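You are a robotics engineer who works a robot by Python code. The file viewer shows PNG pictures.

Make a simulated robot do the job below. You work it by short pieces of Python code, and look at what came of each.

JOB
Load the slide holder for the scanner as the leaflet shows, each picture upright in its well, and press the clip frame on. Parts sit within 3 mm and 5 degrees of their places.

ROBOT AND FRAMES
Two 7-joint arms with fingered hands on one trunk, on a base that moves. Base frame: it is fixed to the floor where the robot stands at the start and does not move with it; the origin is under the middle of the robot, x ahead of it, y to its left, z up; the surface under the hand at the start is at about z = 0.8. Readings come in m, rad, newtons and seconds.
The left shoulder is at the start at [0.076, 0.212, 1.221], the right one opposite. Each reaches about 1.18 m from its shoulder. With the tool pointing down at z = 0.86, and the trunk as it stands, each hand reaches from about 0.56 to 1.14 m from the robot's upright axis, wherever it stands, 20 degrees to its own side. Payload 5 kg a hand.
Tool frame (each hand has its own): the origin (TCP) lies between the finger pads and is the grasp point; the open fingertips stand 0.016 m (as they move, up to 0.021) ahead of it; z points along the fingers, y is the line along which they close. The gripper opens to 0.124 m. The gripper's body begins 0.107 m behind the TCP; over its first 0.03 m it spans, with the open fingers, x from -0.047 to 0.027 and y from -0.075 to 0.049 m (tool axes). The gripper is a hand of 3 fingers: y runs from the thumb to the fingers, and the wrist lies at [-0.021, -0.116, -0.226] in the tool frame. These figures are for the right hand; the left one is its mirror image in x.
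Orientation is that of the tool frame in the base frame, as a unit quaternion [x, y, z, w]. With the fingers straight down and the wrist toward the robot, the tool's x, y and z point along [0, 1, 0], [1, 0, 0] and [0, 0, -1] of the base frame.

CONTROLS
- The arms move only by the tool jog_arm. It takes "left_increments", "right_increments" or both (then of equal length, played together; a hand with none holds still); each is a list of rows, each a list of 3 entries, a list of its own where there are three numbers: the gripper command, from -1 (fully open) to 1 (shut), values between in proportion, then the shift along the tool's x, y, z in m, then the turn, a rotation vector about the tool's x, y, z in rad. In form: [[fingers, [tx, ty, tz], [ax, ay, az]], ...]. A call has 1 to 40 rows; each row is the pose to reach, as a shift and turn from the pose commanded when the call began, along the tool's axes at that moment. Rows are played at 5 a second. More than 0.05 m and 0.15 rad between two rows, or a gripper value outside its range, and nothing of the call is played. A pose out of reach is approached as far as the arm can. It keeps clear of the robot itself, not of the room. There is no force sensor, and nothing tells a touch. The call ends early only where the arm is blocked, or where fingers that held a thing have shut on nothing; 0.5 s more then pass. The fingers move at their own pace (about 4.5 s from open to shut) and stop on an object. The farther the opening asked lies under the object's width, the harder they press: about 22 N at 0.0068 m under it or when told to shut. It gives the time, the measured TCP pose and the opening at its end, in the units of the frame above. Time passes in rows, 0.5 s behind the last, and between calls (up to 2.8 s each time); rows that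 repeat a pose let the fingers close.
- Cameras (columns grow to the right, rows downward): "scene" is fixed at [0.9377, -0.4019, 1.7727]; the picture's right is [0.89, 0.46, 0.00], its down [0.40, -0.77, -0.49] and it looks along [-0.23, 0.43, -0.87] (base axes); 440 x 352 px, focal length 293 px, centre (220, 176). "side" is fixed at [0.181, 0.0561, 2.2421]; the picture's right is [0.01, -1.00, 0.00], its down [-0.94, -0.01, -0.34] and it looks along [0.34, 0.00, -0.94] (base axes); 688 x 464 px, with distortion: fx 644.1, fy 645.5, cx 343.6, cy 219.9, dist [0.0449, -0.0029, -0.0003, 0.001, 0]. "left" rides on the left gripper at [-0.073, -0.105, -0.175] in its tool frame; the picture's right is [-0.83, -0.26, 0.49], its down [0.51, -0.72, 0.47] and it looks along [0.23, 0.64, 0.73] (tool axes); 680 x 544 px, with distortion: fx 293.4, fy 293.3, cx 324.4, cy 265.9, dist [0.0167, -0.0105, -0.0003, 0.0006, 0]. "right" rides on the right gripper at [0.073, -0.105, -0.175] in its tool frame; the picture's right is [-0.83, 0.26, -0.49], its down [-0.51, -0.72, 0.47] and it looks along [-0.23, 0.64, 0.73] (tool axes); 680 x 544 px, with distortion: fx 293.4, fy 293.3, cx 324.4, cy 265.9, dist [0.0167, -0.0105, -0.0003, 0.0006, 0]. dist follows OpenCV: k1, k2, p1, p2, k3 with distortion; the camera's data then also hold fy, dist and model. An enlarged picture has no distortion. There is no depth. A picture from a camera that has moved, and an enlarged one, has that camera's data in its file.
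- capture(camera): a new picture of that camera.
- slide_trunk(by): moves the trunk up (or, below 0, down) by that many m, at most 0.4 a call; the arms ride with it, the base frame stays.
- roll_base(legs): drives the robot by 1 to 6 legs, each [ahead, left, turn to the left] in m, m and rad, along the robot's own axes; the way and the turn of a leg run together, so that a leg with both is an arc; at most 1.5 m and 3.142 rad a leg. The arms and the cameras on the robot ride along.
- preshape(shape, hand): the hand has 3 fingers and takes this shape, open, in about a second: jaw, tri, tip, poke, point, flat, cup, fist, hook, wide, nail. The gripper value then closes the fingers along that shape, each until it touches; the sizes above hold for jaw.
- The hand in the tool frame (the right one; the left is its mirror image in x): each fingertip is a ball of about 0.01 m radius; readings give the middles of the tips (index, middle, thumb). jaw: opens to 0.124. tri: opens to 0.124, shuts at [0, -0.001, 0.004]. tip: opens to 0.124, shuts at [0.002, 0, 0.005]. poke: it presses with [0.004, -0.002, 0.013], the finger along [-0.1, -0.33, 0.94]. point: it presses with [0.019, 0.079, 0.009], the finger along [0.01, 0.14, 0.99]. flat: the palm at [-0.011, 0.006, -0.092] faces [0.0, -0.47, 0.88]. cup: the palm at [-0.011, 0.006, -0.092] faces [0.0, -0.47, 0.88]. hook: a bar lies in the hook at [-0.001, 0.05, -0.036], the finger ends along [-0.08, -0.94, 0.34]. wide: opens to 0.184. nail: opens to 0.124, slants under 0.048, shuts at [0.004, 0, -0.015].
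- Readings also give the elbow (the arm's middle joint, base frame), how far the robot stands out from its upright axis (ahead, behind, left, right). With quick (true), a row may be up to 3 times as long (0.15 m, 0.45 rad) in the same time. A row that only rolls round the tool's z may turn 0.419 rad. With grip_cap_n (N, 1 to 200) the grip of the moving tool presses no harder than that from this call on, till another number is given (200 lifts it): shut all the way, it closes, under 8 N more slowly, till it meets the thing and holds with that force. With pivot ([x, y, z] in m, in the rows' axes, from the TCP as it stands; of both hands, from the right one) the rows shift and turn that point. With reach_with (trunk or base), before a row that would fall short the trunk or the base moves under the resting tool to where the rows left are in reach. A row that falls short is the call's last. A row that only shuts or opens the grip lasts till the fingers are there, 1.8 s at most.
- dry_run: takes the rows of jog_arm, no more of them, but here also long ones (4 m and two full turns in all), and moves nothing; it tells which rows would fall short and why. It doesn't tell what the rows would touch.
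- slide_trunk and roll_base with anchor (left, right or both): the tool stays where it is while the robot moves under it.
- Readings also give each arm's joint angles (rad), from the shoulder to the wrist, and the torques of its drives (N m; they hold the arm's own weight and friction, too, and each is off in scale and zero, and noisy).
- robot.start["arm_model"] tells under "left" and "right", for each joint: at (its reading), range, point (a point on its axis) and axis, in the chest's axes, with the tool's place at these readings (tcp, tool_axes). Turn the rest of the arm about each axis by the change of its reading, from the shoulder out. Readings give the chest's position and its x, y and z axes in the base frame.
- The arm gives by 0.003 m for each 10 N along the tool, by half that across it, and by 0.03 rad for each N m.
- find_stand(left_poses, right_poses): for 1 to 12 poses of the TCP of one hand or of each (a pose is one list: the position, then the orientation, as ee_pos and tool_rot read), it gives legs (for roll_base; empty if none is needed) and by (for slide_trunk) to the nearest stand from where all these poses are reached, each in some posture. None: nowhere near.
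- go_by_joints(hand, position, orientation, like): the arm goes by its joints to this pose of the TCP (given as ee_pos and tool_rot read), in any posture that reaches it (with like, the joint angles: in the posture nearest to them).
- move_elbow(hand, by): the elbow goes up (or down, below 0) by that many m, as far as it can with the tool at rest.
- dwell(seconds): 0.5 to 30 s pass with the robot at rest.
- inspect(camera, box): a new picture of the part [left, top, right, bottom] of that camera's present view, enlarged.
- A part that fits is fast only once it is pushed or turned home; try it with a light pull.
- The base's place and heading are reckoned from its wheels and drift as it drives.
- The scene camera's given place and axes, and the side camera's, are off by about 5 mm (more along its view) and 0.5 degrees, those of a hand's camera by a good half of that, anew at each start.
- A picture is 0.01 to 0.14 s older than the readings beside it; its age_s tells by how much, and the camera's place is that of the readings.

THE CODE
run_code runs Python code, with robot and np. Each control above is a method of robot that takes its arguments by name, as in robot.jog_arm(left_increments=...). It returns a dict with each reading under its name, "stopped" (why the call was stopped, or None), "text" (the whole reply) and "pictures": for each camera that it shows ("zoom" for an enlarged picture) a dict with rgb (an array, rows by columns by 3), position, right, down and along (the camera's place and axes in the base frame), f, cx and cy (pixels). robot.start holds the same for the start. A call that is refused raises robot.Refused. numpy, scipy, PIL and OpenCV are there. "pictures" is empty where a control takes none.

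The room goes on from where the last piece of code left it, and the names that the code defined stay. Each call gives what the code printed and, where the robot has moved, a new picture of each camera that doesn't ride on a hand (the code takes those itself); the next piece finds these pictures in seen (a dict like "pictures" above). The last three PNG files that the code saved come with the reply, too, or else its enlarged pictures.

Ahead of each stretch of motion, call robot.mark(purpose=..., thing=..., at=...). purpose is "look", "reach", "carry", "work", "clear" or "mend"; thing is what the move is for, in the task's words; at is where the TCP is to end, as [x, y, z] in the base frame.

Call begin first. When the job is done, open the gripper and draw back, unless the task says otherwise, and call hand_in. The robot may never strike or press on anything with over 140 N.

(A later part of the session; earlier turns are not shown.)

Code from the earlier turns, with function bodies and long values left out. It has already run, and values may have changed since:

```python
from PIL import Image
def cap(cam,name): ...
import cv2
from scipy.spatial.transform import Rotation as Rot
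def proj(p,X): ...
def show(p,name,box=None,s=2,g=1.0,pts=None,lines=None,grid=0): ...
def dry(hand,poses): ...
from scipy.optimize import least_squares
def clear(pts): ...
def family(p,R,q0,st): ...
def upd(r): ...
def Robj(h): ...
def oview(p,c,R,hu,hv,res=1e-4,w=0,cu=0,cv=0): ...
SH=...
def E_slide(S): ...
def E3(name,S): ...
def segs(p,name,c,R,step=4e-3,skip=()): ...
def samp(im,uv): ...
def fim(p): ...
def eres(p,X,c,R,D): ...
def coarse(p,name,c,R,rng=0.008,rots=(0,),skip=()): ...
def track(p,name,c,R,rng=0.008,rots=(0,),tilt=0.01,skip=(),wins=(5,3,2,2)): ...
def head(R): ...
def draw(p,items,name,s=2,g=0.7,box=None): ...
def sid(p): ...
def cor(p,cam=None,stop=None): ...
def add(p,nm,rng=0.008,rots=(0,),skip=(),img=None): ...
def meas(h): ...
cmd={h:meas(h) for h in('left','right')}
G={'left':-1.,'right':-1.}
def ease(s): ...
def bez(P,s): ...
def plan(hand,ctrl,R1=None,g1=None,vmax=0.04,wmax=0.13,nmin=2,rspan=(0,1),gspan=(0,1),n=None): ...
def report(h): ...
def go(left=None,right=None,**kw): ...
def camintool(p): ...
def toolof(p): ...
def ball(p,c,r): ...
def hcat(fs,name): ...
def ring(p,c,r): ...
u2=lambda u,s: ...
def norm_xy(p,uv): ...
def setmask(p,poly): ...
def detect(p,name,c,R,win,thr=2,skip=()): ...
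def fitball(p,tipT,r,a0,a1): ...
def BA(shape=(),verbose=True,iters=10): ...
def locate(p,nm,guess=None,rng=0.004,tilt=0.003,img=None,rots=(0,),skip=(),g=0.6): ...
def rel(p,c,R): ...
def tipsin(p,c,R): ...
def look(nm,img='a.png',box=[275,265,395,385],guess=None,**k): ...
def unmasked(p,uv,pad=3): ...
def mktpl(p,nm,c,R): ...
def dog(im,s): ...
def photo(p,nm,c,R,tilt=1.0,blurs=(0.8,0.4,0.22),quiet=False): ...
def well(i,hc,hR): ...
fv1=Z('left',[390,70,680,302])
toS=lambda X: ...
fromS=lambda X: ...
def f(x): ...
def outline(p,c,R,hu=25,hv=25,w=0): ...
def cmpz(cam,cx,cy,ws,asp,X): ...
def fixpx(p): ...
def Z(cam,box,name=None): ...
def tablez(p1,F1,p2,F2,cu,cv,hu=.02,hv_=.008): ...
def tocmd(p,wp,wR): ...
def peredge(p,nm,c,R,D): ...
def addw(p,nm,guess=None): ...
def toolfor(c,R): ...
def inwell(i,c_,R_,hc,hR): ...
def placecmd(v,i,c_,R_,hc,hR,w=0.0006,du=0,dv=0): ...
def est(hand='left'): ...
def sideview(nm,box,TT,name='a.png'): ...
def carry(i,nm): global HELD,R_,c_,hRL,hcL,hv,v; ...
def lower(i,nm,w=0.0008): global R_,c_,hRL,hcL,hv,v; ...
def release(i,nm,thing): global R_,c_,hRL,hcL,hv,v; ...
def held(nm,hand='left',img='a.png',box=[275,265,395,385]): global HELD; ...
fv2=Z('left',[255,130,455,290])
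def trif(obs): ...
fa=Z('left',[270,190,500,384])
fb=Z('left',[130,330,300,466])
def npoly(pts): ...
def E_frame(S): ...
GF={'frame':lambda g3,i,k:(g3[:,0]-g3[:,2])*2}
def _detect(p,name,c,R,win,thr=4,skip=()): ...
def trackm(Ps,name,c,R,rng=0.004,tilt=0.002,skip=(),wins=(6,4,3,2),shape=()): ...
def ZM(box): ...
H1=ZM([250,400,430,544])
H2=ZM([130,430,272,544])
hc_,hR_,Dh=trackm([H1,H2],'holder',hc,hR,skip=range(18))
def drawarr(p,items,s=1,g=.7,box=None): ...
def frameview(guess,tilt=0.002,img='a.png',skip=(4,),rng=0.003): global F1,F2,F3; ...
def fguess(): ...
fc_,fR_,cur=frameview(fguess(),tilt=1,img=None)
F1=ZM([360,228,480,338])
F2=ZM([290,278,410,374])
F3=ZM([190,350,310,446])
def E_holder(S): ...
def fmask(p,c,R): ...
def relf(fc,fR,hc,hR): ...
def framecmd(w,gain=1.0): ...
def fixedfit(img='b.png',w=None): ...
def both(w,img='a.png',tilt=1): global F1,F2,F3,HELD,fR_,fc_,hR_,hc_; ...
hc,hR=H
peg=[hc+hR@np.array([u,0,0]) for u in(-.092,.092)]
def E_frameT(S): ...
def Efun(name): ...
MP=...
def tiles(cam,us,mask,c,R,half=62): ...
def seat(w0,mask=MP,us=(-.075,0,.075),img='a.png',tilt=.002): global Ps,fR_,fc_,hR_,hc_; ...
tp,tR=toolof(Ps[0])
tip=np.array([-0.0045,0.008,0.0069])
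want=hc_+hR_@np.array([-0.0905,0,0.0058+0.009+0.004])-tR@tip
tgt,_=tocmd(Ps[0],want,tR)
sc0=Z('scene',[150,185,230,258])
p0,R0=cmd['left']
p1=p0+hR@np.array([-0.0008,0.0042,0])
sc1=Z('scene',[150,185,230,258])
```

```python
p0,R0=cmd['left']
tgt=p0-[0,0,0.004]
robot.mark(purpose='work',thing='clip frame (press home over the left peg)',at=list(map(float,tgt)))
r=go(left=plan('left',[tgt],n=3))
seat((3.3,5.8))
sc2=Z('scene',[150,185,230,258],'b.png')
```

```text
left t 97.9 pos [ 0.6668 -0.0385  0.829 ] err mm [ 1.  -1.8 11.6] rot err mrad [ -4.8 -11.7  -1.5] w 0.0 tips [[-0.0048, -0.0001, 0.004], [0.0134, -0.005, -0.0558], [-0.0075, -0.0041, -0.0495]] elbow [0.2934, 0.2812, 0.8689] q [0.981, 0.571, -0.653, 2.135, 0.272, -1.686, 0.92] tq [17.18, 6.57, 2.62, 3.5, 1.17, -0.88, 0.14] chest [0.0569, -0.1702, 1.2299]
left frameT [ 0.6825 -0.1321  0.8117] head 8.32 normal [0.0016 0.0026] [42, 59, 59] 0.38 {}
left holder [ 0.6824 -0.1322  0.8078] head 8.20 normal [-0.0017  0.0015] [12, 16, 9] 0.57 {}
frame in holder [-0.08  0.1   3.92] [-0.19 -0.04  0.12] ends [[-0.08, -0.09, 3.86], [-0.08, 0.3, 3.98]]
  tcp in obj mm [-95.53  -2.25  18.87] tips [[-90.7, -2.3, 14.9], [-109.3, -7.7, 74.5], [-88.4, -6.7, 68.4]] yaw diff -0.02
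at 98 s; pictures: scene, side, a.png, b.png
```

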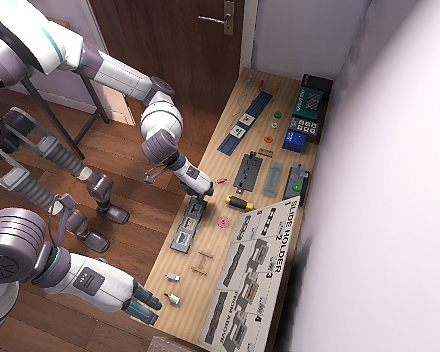

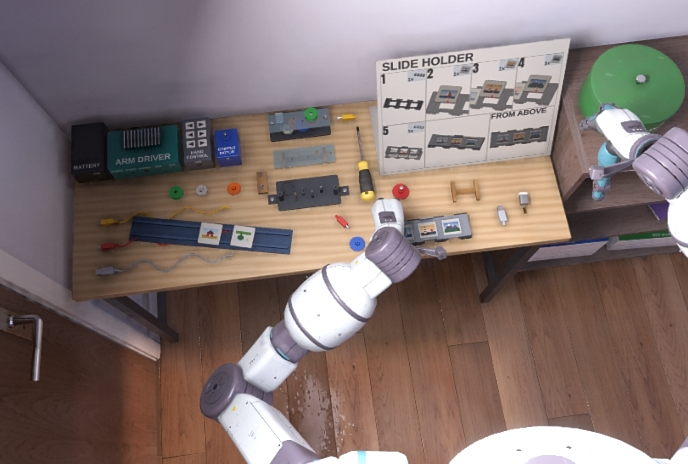

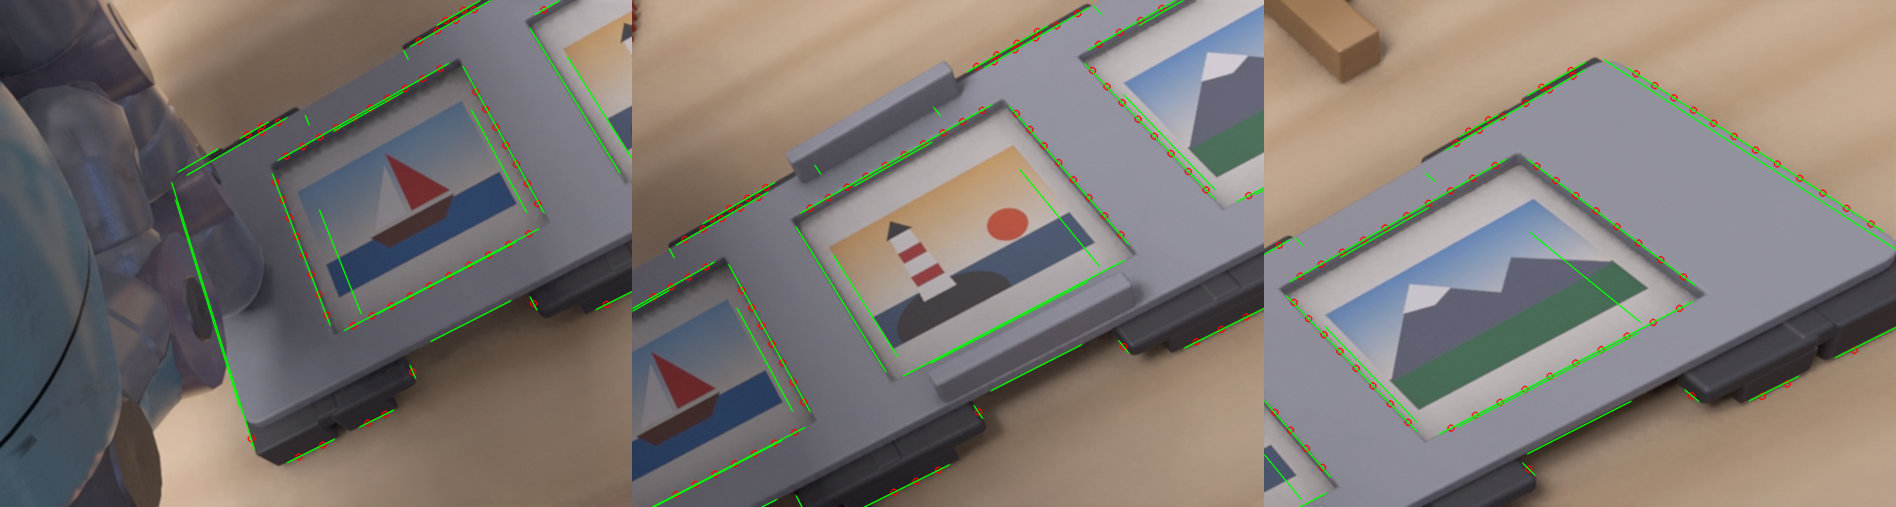

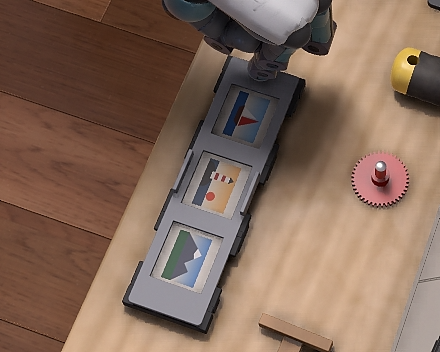

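```python
PsL=Ps
p0,R0=cmd['left']
u=hR[:,0]
pR=p0+0.1815*u+0.001*hR[:,1]; pR[2]=0.836
top=0.870
c=[np.array([p0[0],p0[1],top]),np.array([p0[0],p0[1],top]),np.array([pR[0],pR[1],top]),np.array([pR[0],pR[1],top-0.01]),pR]
ps=plan('left',c,n=11)
for g,p,R in ps: print(((p-hc)@hR*1000).round(1))
print(dry('left',ps))
```

```text
[-95.8  -2.6  14.9]
[-94.8  -2.6  28.3]
[-87.6  -2.5  42.4]
[-66.1  -2.4  52.5]
[-27.9  -2.2  57. ]
[17.8 -1.9 56.6]
[55.9 -1.7 52.2]
[77.4 -1.6 45.2]
[84.6 -1.6 37.1]
[85.6 -1.6 30.4]
[85.7 -1.6 27.7]
every row is in reach
left fingertips at the last pose, as now bent (base frame): [[0.694, -0.222, 0.832], [0.686, -0.205, 0.892], [0.69, -0.226, 0.886]]
{'stopped': None, 'text': 'every row is in reach\nleft fingertips at the last pose, as now bent (base frame): [[0.694, -0.222, 0.832], [0.686, -0.205, 0.892], [0.69, -0.226, 0.886]]', 'every row is in reach': '', 'left fingertips at the last pose, as now bent (base frame)': [[0.694, -0.222, 0.832], [0.686, -0.205, 0.892], [0.69, -0.226, 0.886]], 'pictures': {}}
at 98 s; pictures: scene, side
```

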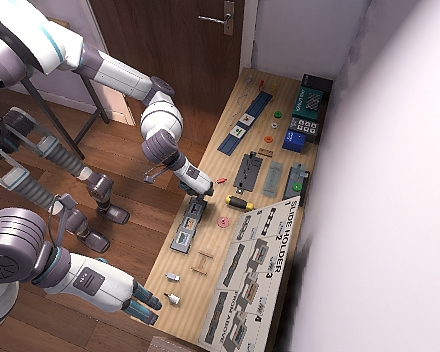

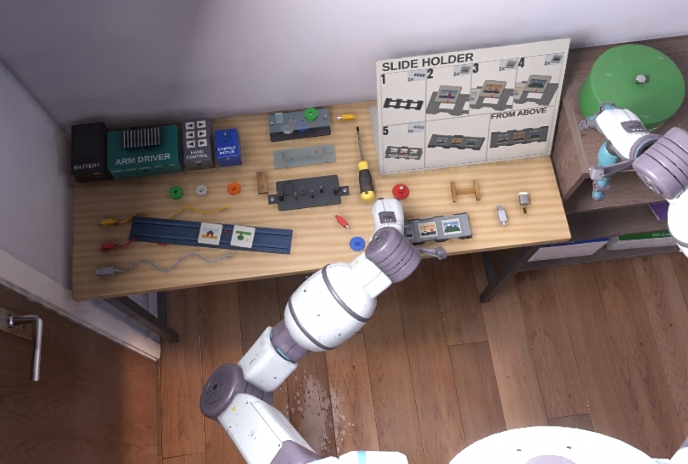

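```python
robot.mark(purpose='reach',thing='clip frame (over the right peg)',at=list(map(float,pR)))
r=go(left=ps)
pl=cap('left','c.png')
try:
    seat((3.5,4.5),us=(.085,))
except Exception as e: print('fit',e)
sc3=Z('scene',[150,185,230,258],'b.png')
```

```text
left t 100.5 pos [ 0.6916 -0.2173  0.836 ] err mm [-1.3 -1.1  0. ] rot err mrad [-1.5  1.3 -2.8] w 0.0 tips [[-0.004, 0.0015, 0.0039], [0.0134, -0.005, -0.0558], [-0.0075, -0.0041, -0.0495]] elbow [0.3777, 0.1317, 0.8629] q [1.15, 0.248, -0.86, 1.936, 0.12, -1.817, 1.007] tq [35.23, -5.11, 11.06, 9.66, -1.17, 0.61, 0.3] chest [0.0586, -0.1706, 1.2305]
fit need at least one array to concatenate
at 101 s; pictures: scene, side, c.png, b.png
```

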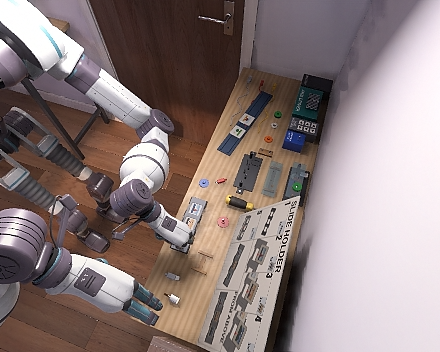

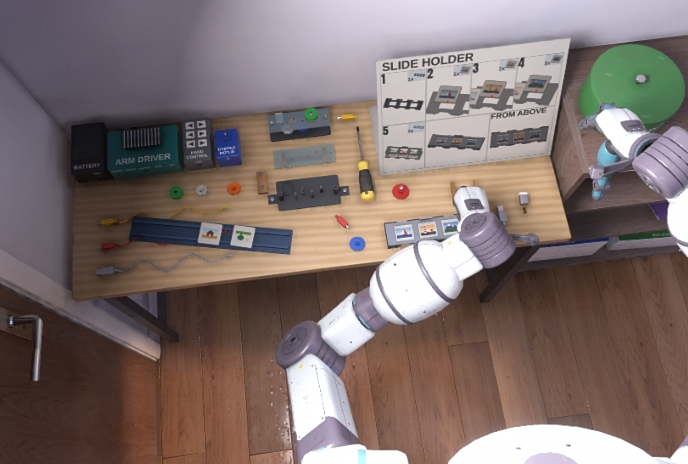

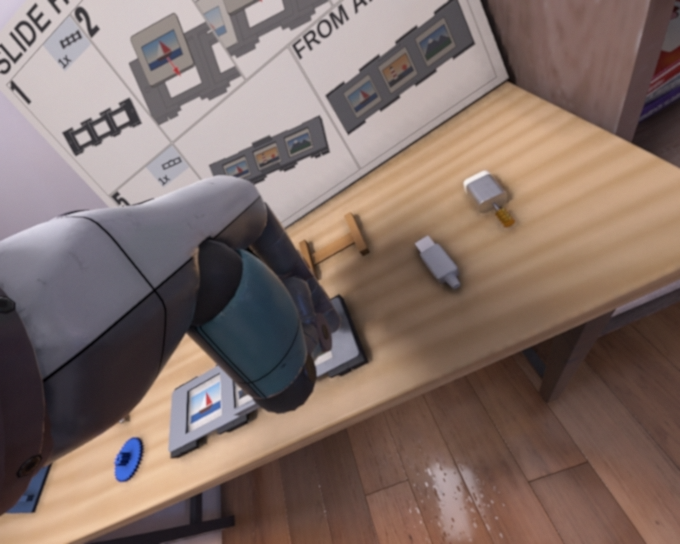

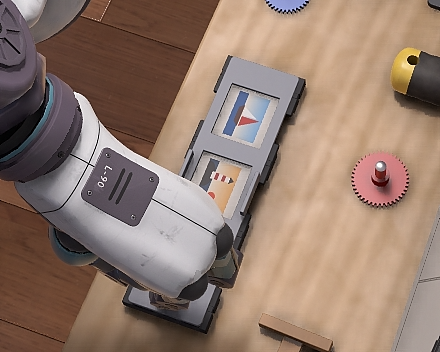

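```python
zr0=Z('left',[290,285,400,385],'d.png'); zl0=Z('left',[155,365,265,465],'e.png')
p0,R0=cmd['left']
a=p0+0.0012*hR[:,0]+0.001*hR[:,1]; a[2]=0.829
tgt=a.copy(); tgt[2]=0.8172
robot.mark(purpose='work',thing='clip frame (press home over the right peg)',at=list(map(float,tgt)))
r=go(left=plan('left',[a,a-[0,0,.004],tgt],n=8))
zr1=Z('left',[290,285,400,385],'d.png'); zl1=Z('left',[155,365,265,465],'e.png')
sc4=Z('scene',[150,185,230,258],'b.png')
def gam(a,g=.6): return (255*(a/255.)**g).astype(np.uint8)
Image.fromarray(gam(np.hstack([zr0['rgb'],zr1['rgb']]))).save('a.png')
Image.fromarray(gam(np.hstack([zl0['rgb'],zl1['rgb']]))).save('c.png')
Image.fromarray(np.hstack([sc0['rgb'],sc3['rgb'],sc4['rgb']])).save('b.png')
```

```text
left t 102.6 pos [ 0.6946 -0.2183  0.8278] err mm [ 0.6 -1.1 10.6] rot err mrad [-10.7  -9.3   0. ] w 0.0 tips [[-0.0044, -0.0013, 0.0028], [0.0134, -0.005, -0.0558], [-0.0075, -0.0041, -0.0495]] elbow [0.3759, 0.1318, 0.8568] q [1.136, 0.25, -0.862, 1.923, 0.103, -1.784, 1.012] tq [20.96, -2.52, 2.65, 2.74, 1.34, -1.24, 0.01] chest [0.0558, -0.1707, 1.231]
at 103 s; pictures: scene, side, a.png, c.png, b.png
```

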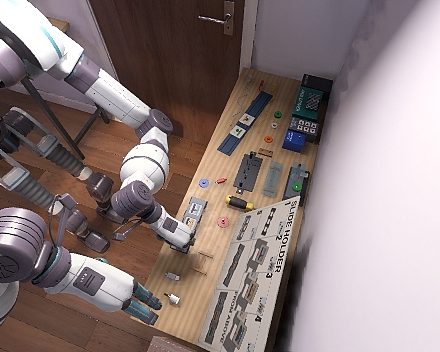

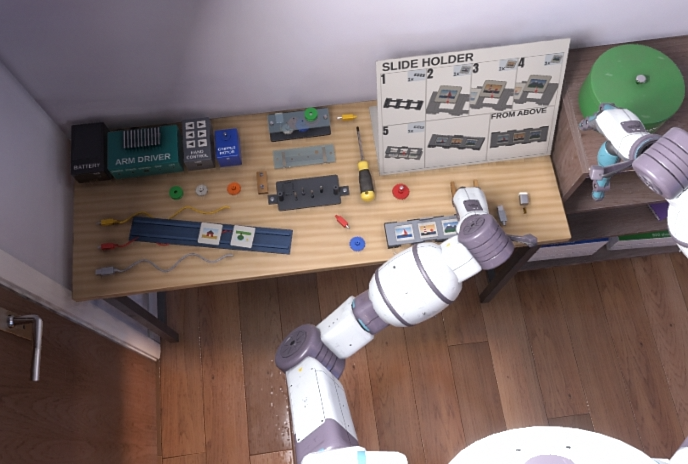

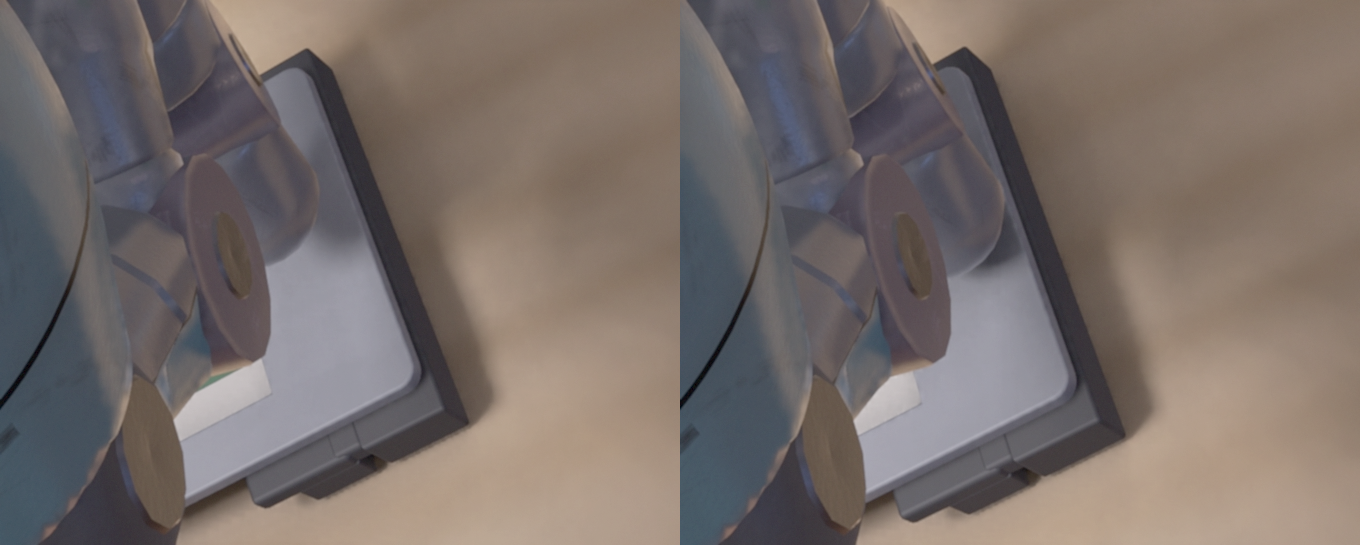

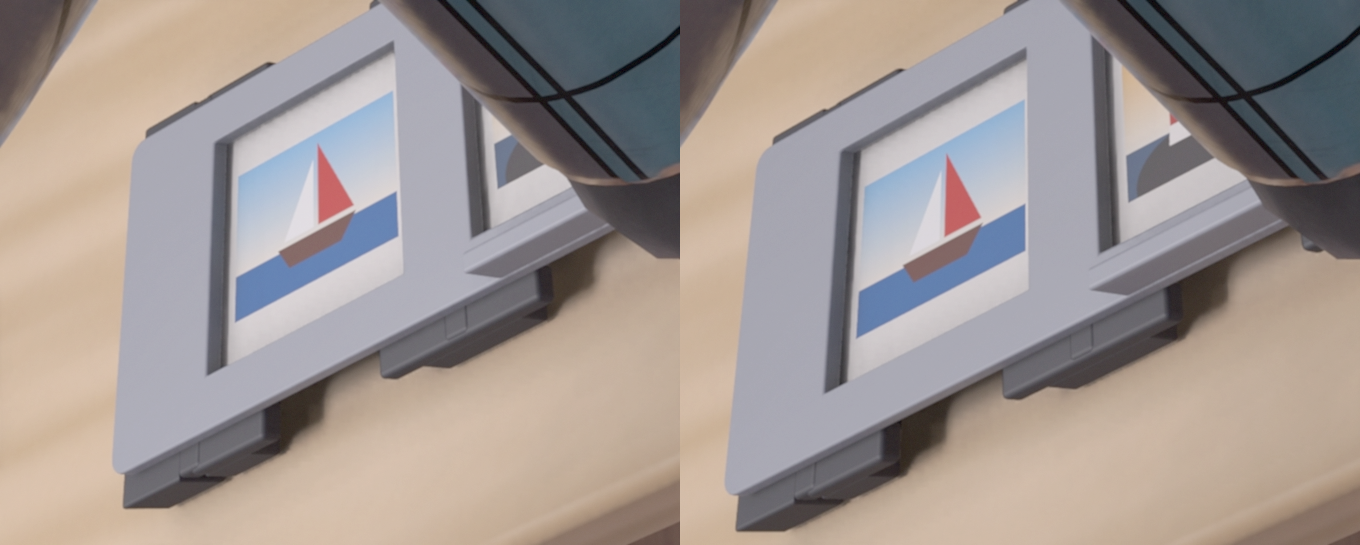

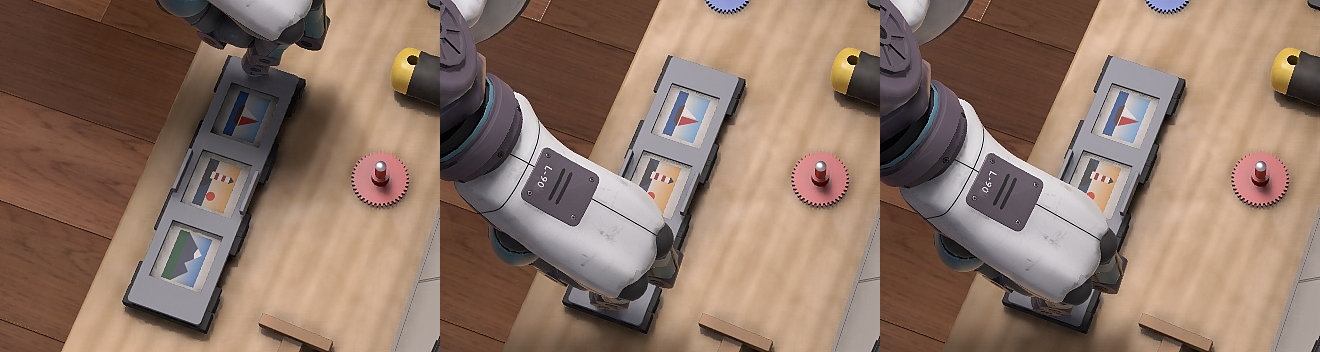

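```python
print(SH)
show(zr1,'a.png',(190,330,480,545),4,.55)
show(zl1,'b.png',(20,300,400,545),4,.55)
```

```text
{'s': np.float64(24.857219605375768), 'pu': np.float64(17.960654719032142), 'pv': np.float64(11.954784768338273), 'st': 3.0, 'hp': 56.0, 'hwu': np.float64(17.964379384235134), 'hwv': np.float64(15.969437677667392), 'hb': np.float64(23.00433245076603), 'hl': np.float64(98.97871784441115), 'hw': np.float64(30.941090365601895), 'hd': np.float64(2.7377531162335123), 'hh': np.float64(7.957609223761544), 'hg': np.float64(12.037643114165363), 'hbt': np.float64(4.795875817594835), 'fu': 21, 'fv': np.float64(19.059197752160912), 'fl': 98, 'fw': np.float64(26.924433320516805), 'ft': np.float64(2.4995408406534936), 'fp': 56.0, 'tu': 16.0, 'tv': 27.0, 'tv2': 24.0, 'th': 8.0, 'he': np.float64(0.5531237012869424), 'hz': np.float64(7.8465513418843775)}
at 103 s; pictures: a.png, b.png
```

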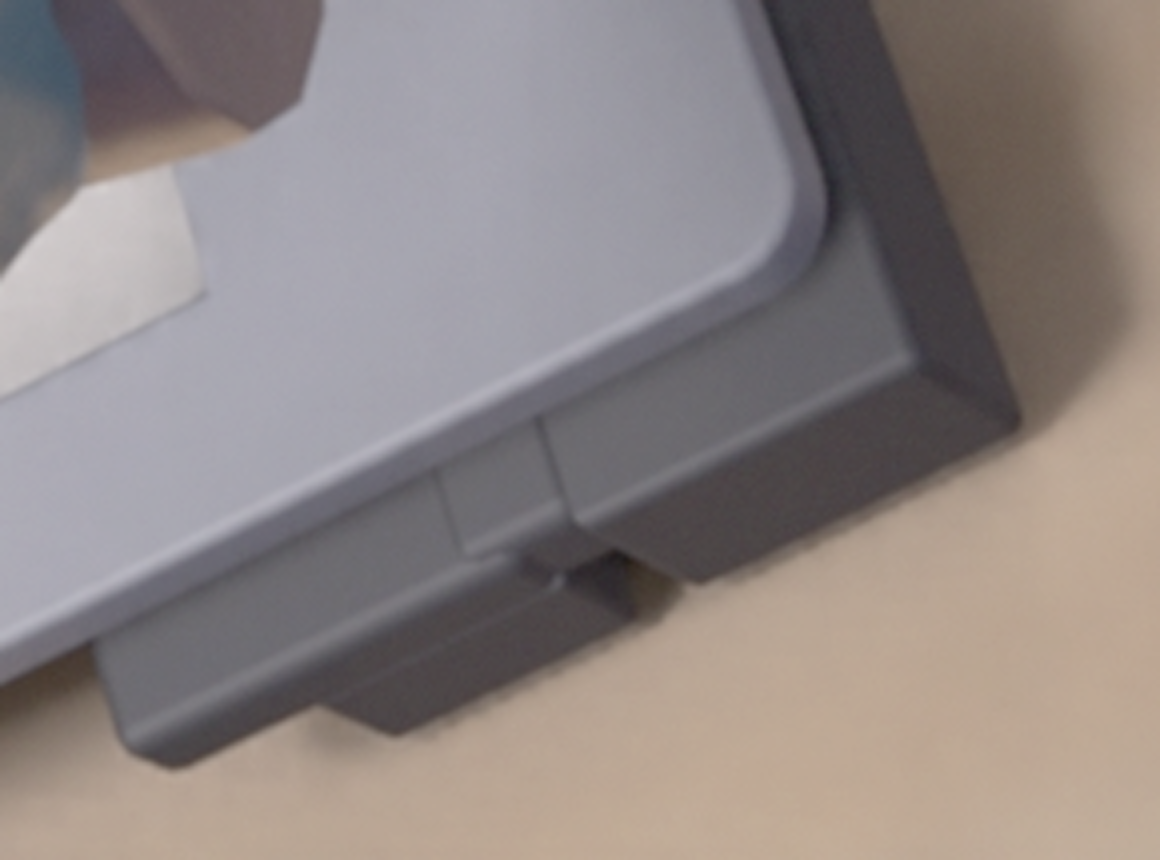

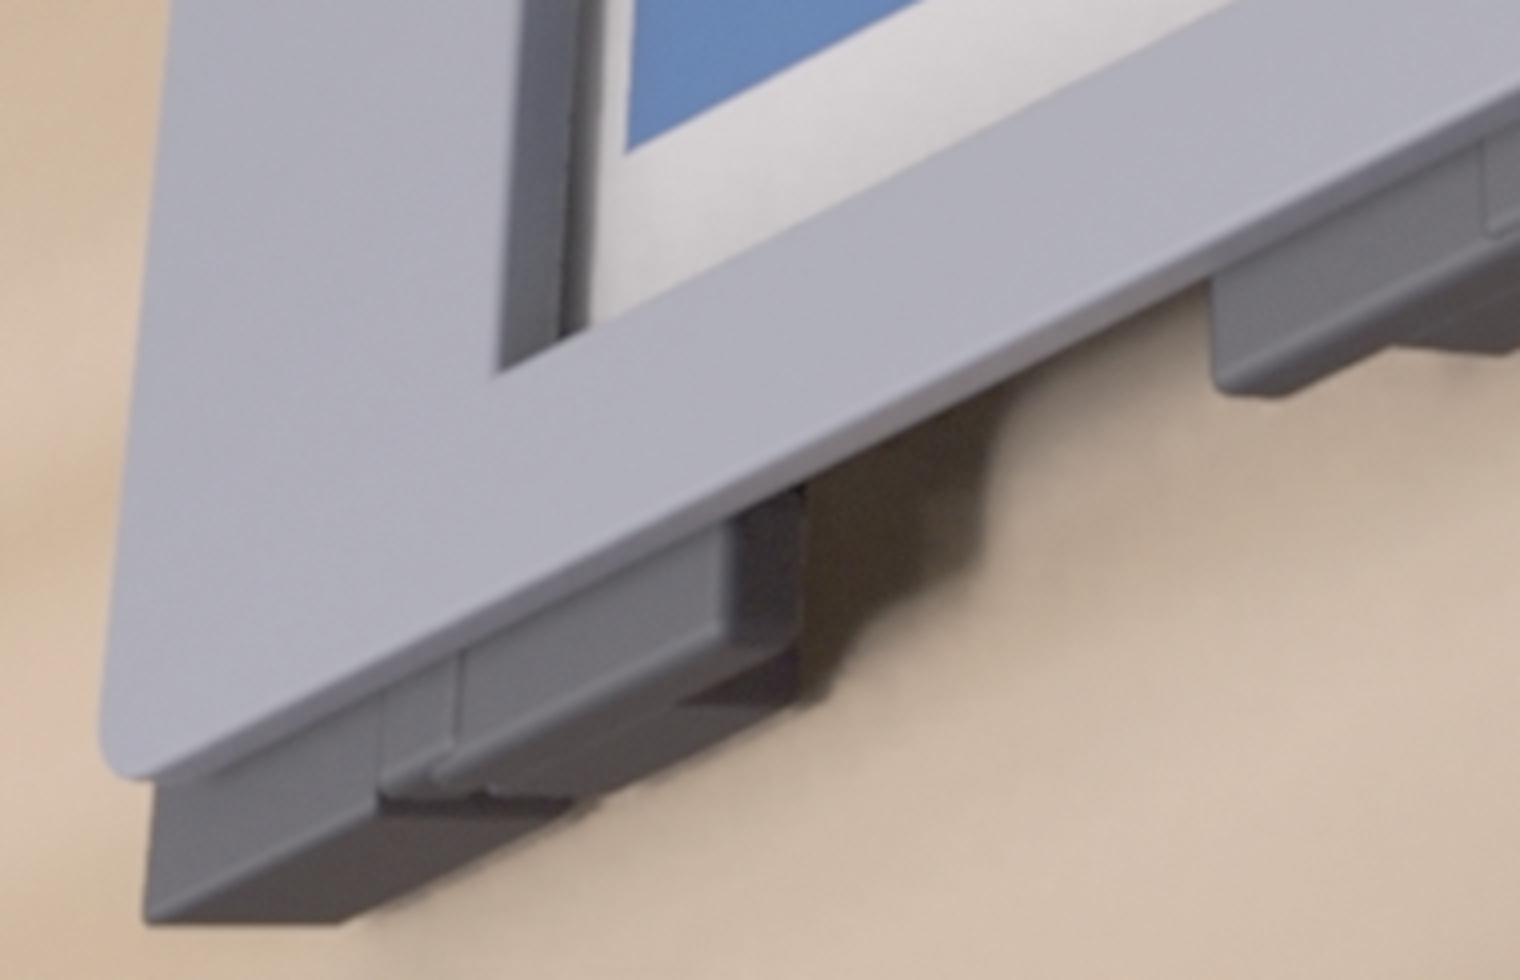

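```python
SC={'sc0':sc0,'sc1':sc1,'sc2':sc2,'sc3':sc3,'sc4':sc4}
from scipy import ndimage as ndi
def gry(p): 
    a=p['rgb'].astype(np.float32).mean(2); return np.log(a+10)
def shift(p,q,pts,r=3):
    A=ndi.gaussian_filter(gry(p),.8)-ndi.gaussian_filter(gry(p),3); B=ndi.gaussian_filter(gry(q),.8)-ndi.gaussian_filter(gry(q),3)
    m=np.zeros(A.shape,np.uint8)
    for a in pts: cv2.polylines(m,[np.round(a).astype(np.int32)],False,1,r)
    y,x=np.nonzero(m)
    fn=lambda d: ndi.map_coordinates(B,[y+d[1],x+d[0]],order=3)*d[2]-A[y,x]
    return least_squares(fn,[0.01,0.01,1],diff_step=None,x_scale=1,jac=lambda d:np.array([(fn(d+e)-fn(d-e))/0.1 for e in np.eye(3)*.05]).T).x[:2]
ims=[]
for k,p in SC.items(): ims.append(cv2.resize(p['rgb'][40:345,115:315],None,fx=2,fy=2,interpolation=cv2.INTER_CUBIC))
Image.fromarray(gam(np.hstack(ims),.7)).save('a.png')
pp=cor(sc0)
c0_,R0_,_=trackm([dict(sc0)],'frameT',hc+[0,0,.005],hR,rng=0.004,tilt=.002)
W=lambda pts,w=0: proj(pp,c0_+(np.c_[np.array(pts,float),np.full(len(pts),w)]*1e-3)@R0_.T)
dz=(W([(0,0)],1)-W([(0,0)],0))[0]; print('px per mm up',dz,'u',(W([(1,0)])-W([(0,0)]))[0],'v',(W([(0,1)])-W([(0,0)]))[0])
for k in ('sc1','sc2','sc3','sc4'):
    o=[]
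    for c in(-56,0,56):
        if k in('sc3','sc4') and c>=0: continue
        sw=shift(sc0,SC[k],[W([(c-19,19),(c+21,19),(c+21,-17)])],3)
        sp=shift(sc0,SC[k],[W([(c-14,v),(c+14,v)],-4.5) for v in(-8,-4,0,4,8)],7)
        o.append((c,sw.round(2),sp.round(2),round(float((sw-sp)@dz/(dz@dz)),2)))
    print(k,o)
```

```text
scene frameT [ 0.6812 -0.1308  0.8131] head 8.27 normal [-0.  0.] [134] 0.56 {}
px per mm up [-0.1224 -0.4967] u [-0.5242  1.2598] v [1.3047 0.4339]
sc1 [(-56, array([-0.06,  0.45]), array([-0.05,  0.05]), -0.74), (0, array([-0.03,  0.18]), array([-0.03,  0.04]), -0.28), (56, array([-0.05,  0.06]), array([-0.03,  0.06]), -0.0)]
sc2 [(-56, array([0.02, 0.62]), array([-0.11,  0.09]), -1.06), (0, array([0.46, 0.65]), array([-0.08,  0.08]), -1.34), (56, array([0.42, 0.3 ]), array([-0.07,  0.11]), -0.6)]
sc3 [(-56, array([-0.01, -1.3 ]), array([-0.06,  0.02]), 2.48)]
sc4 [(-56, array([-0.16, -0.98]), array([-0.14,  0.11]), 2.09)]
at 103 s; pictures: a.png
```

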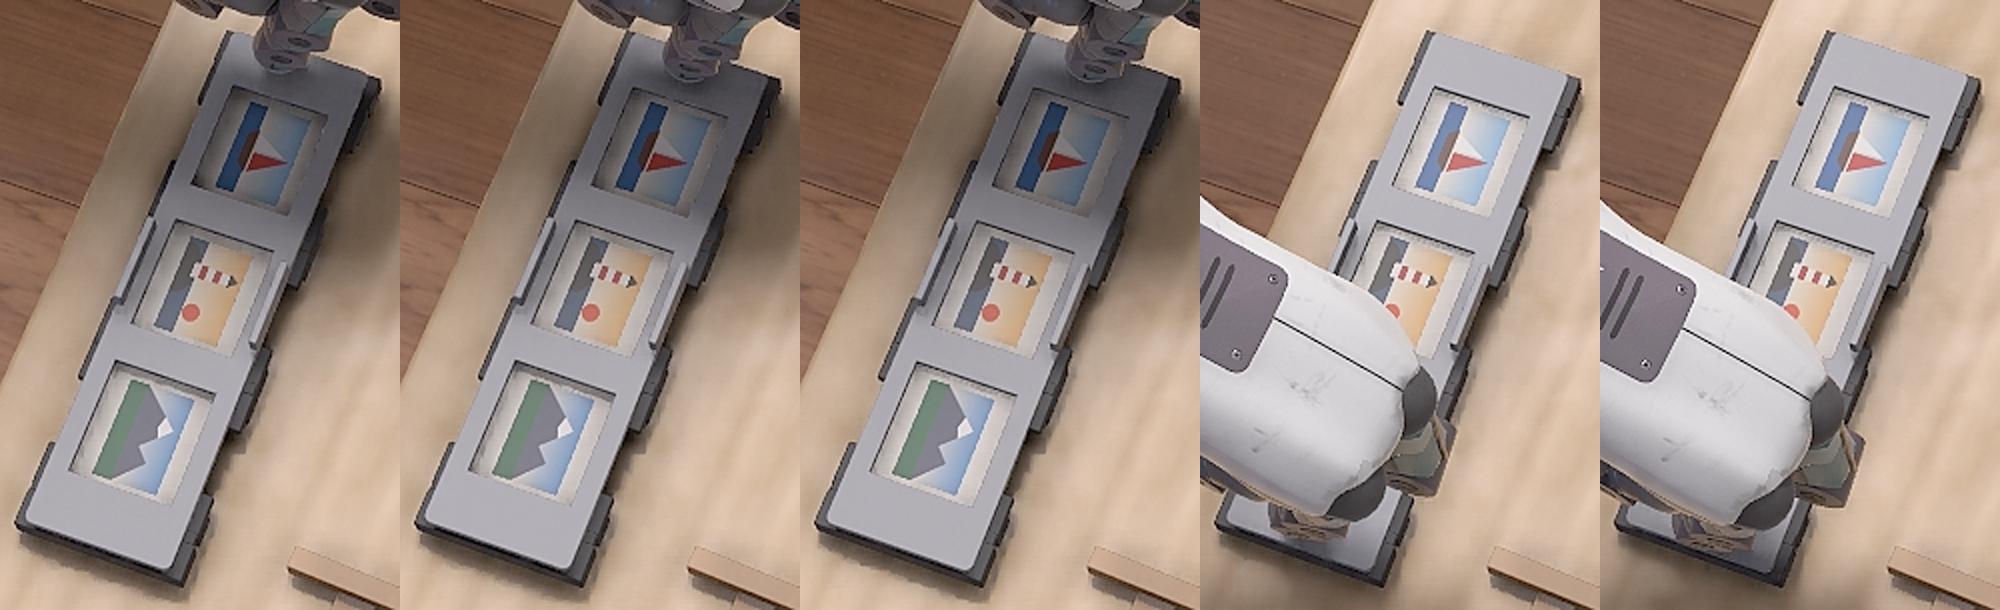

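```python
def rect(p,w,u0,u1,v0,v1,res=.1,c=None,R=None):
    c=hc_ if c is None else c; R=hR if R is None else R
    U,V=np.meshgrid(np.arange(u0,u1,res),np.arange(v1,v0,-res)); X=c+(np.c_[U.ravel(),V.ravel(),np.full(U.size,w)]*1e-3)@R.T
    uv=proj(cor(p),X).astype(np.float32)
    return cv2.remap(p['rgb'],uv[:,0].reshape(U.shape),uv[:,1].reshape(U.shape),cv2.INTER_CUBIC)
A=[rect(p,.55,60,110,-40,0,.07) for p in(zr0,zr1)]; B=[rect(p,.55,-110,-60,-40,0,.07) for p in(zl0,zl1)]
Image.fromarray(gam(np.vstack([np.hstack(A),np.hstack(B)]),.6)).save('a.png')
def peaks(a,x,n=6):
    a=np.log(a+8); d=ndi.gaussian_filter1d(a,2,order=1); i=[j for j in range(1,len(d)-1) if abs(d[j])>=abs(d[j-1]) and abs(d[j])>abs(d[j+1])]
    i=sorted(sorted(i,key=lambda j:-abs(d[j]))[:n]); return [(round(float(x[j]),2),round(float(d[j]*100),1)) for j in i]
for nm,p in(('zr0',zr0),('zr1',zr1)):
    print(nm,'cam',((cor(p)['position']-hc_)@hR*1000).round(1))
    a=rect(p,.55,90,106,-22,-14,.05).mean((0,2)); print(' u',peaks(a,np.arange(90,106,.05)))
    a=rect(p,.55,90,106,-30,-28,.05).mean((0,2)); print(' u holder',peaks(a,np.arange(90,106,.05),3))
    a=rect(p,.55,87,92,-38,-22,.05).mean((1,2)); print(' v',peaks(a,np.arange(-22,-38,-.05)))
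for nm,p in(('zl0',zl0),('zl1',zl1),('PsL0',PsL[0])):
    print(nm,'cam',((cor(p)['position']-hc_)@hR*1000).round(1))
    a=rect(p,.55,-108,-92,-22,-16,.05).mean((0,2)); print(' u',peaks(a,np.arange(-108,-92,.05),2))
    a=rect(p,.55,-108,-92,-30,-28,.05).mean((0,2)); print(' u holder',peaks(a,np.arange(-108,-92,.05),2))
    a=rect(p,.55,-85,-70,-10,-6,.05).mean((0,2)); print(' u window',peaks(a,np.arange(-85,-70,.05),5))
    a=rect(p,.55,-94,-88,-38,-22,.05).mean((1,2)); print(' v',peaks(a,np.arange(-22,-38,-.05)))
```

```text
zr0 cam [ 157.5 -110.3  204.1]
 u [(96.55, -6.1), (97.5, -13.2), (97.9, 3.1), (100.95, 7.3), (101.55, 0.7), (105.8, 0.9)]
 u holder [(98.35, -5.4), (101.0, 5.7), (105.55, 2.3)]
 v [(-25.05, -7.3), (-26.0, -3.6), (-29.65, 2.3), (-30.25, -6.6), (-33.5, 9.3), (-33.95, 4.8)]
zr1 cam [ 156.3 -109.4  195.3]
 u [(95.8, -5.1), (96.75, -13.7), (97.2, 2.9), (98.05, 1.0), (100.3, 7.2), (105.75, 0.7)]
 u holder [(97.5, -5.4), (100.3, 5.9), (105.1, 2.3)]
 v [(-25.05, -7.1), (-26.05, -3.4), (-29.6, 2.5), (-30.2, -6.7), (-33.6, 9.1), (-34.05, 4.8)]
zl0 cam [ 157.5 -110.3  204.1]
 u [(-102.5, -1.4), (-101.9, 0.1)]
 u holder [(-99.25, -7.6), (-98.7, 0.4)]
 u window [(-81.25, -5.6), (-78.15, -1.7), (-76.8, 7.1), (-75.85, 0.8), (-75.1, -6.0)]
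 v [(-25.1, -7.2), (-26.05, -2.9), (-30.3, -6.0), (-32.1, 5.4), (-33.35, 2.9), (-37.75, -4.5)]
zl1 cam [ 156.3 -109.4  195.3]
 u [(-105.0, 0.1), (-104.35, -1.5)]
 u holder [(-107.65, 0.9), (-100.65, -7.8)]
 u window [(-82.95, -5.6), (-79.75, -3.7), (-78.75, 3.6), (-78.05, 6.6), (-76.45, -6.1)]
 v [(-24.7, -7.1), (-25.7, -4.0), (-30.0, -5.8), (-32.25, 5.5), (-33.3, 4.3), (-35.5, -19.9)]
PsL0 cam [ -24.5 -111.7  194.3]
 u [(-99.05, -3.1), (-98.6, 0.3)]
 u holder [(-98.85, -10.9), (-98.45, 0.8)]
 u window [(-78.5, 1.2), (-77.95, -2.4), (-77.2, 3.3), (-76.5, 0.5), (-74.5, -8.0)]
 v [(-25.6, -4.5), (-26.7, -4.4), (-30.15, 2.1), (-30.7, -5.4), (-34.2, 10.8), (-34.95, 1.8)]
at 103 s; pictures: a.png
```

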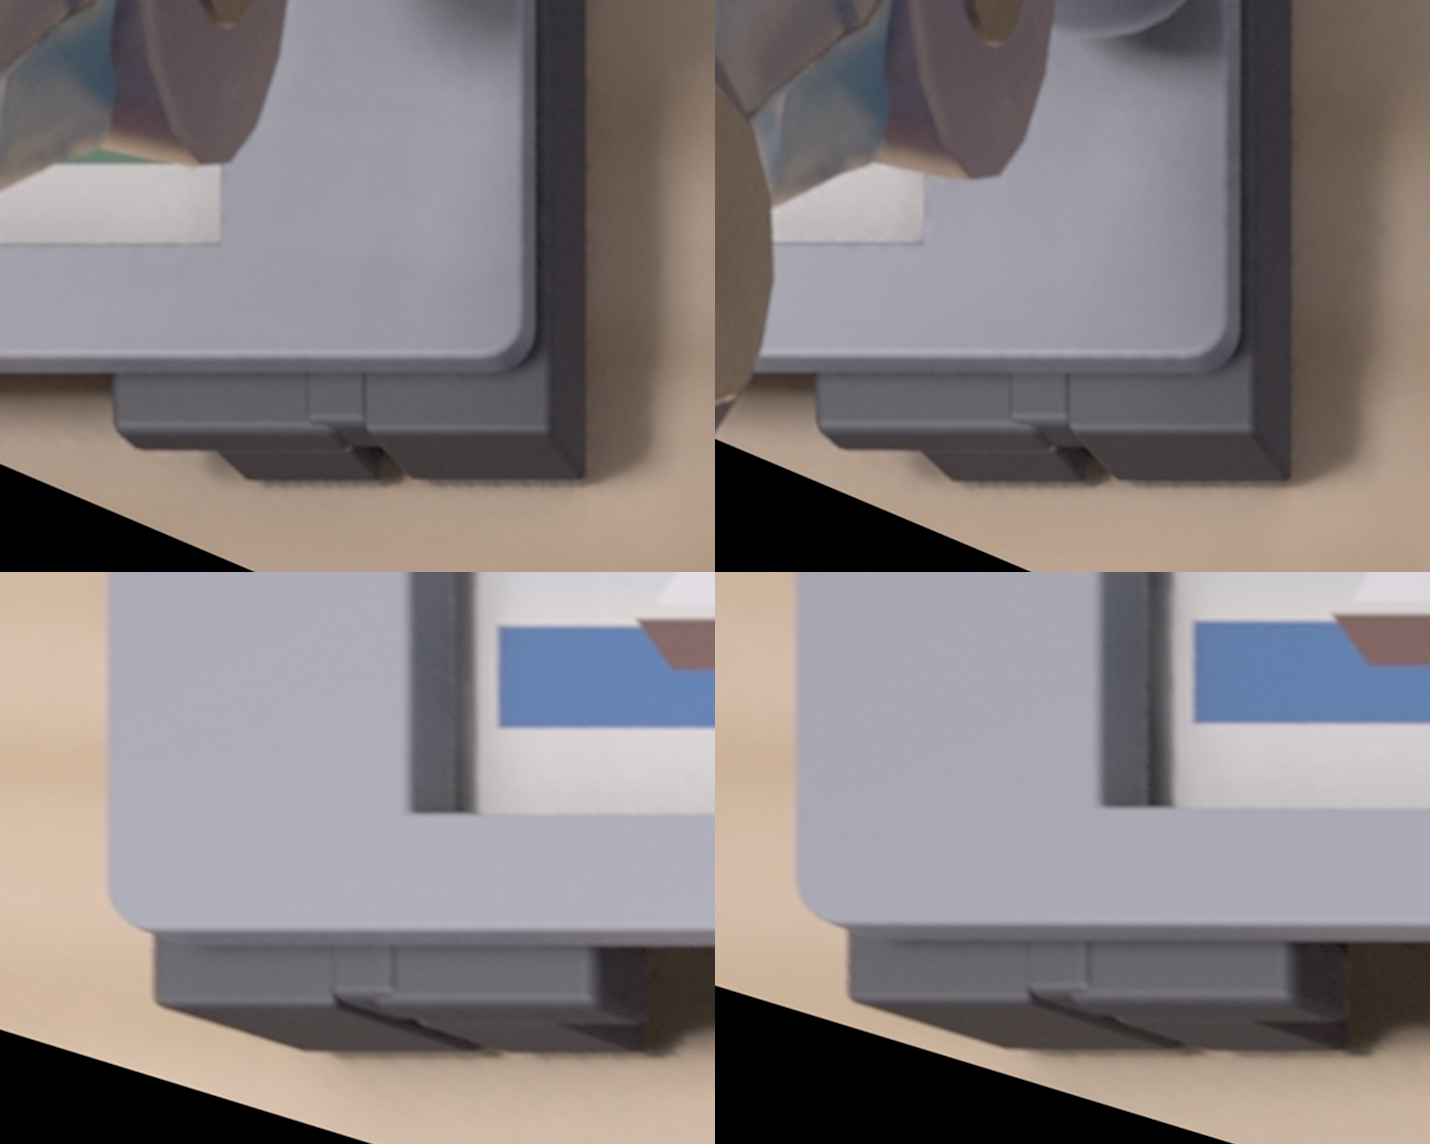

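```python
def fitw(a,w=640,h=480):
    s=min(w/a.shape[1],h/a.shape[0]); b=cv2.resize(a,None,fx=s,fy=s,interpolation=cv2.INTER_CUBIC); o=np.zeros((h,w,3),np.uint8); o[:b.shape[0],:b.shape[1]]=b[:h,:w]; return o
L=[F1,F2,F3,H1,H2,fv1,fv2,fa,fb]
Image.fromarray(gam(np.vstack([np.hstack([fitw(p['rgb']) for p in L[i:i+3]]) for i in(0,3,6)]),.6)).save('a.png')
l5=Z('left',[195,105,345,195],'b.png'); l6=Z('left',[320,0,480,140],'c.png')
```

```text
at 103 s; pictures: a.png, b.png, c.png
```

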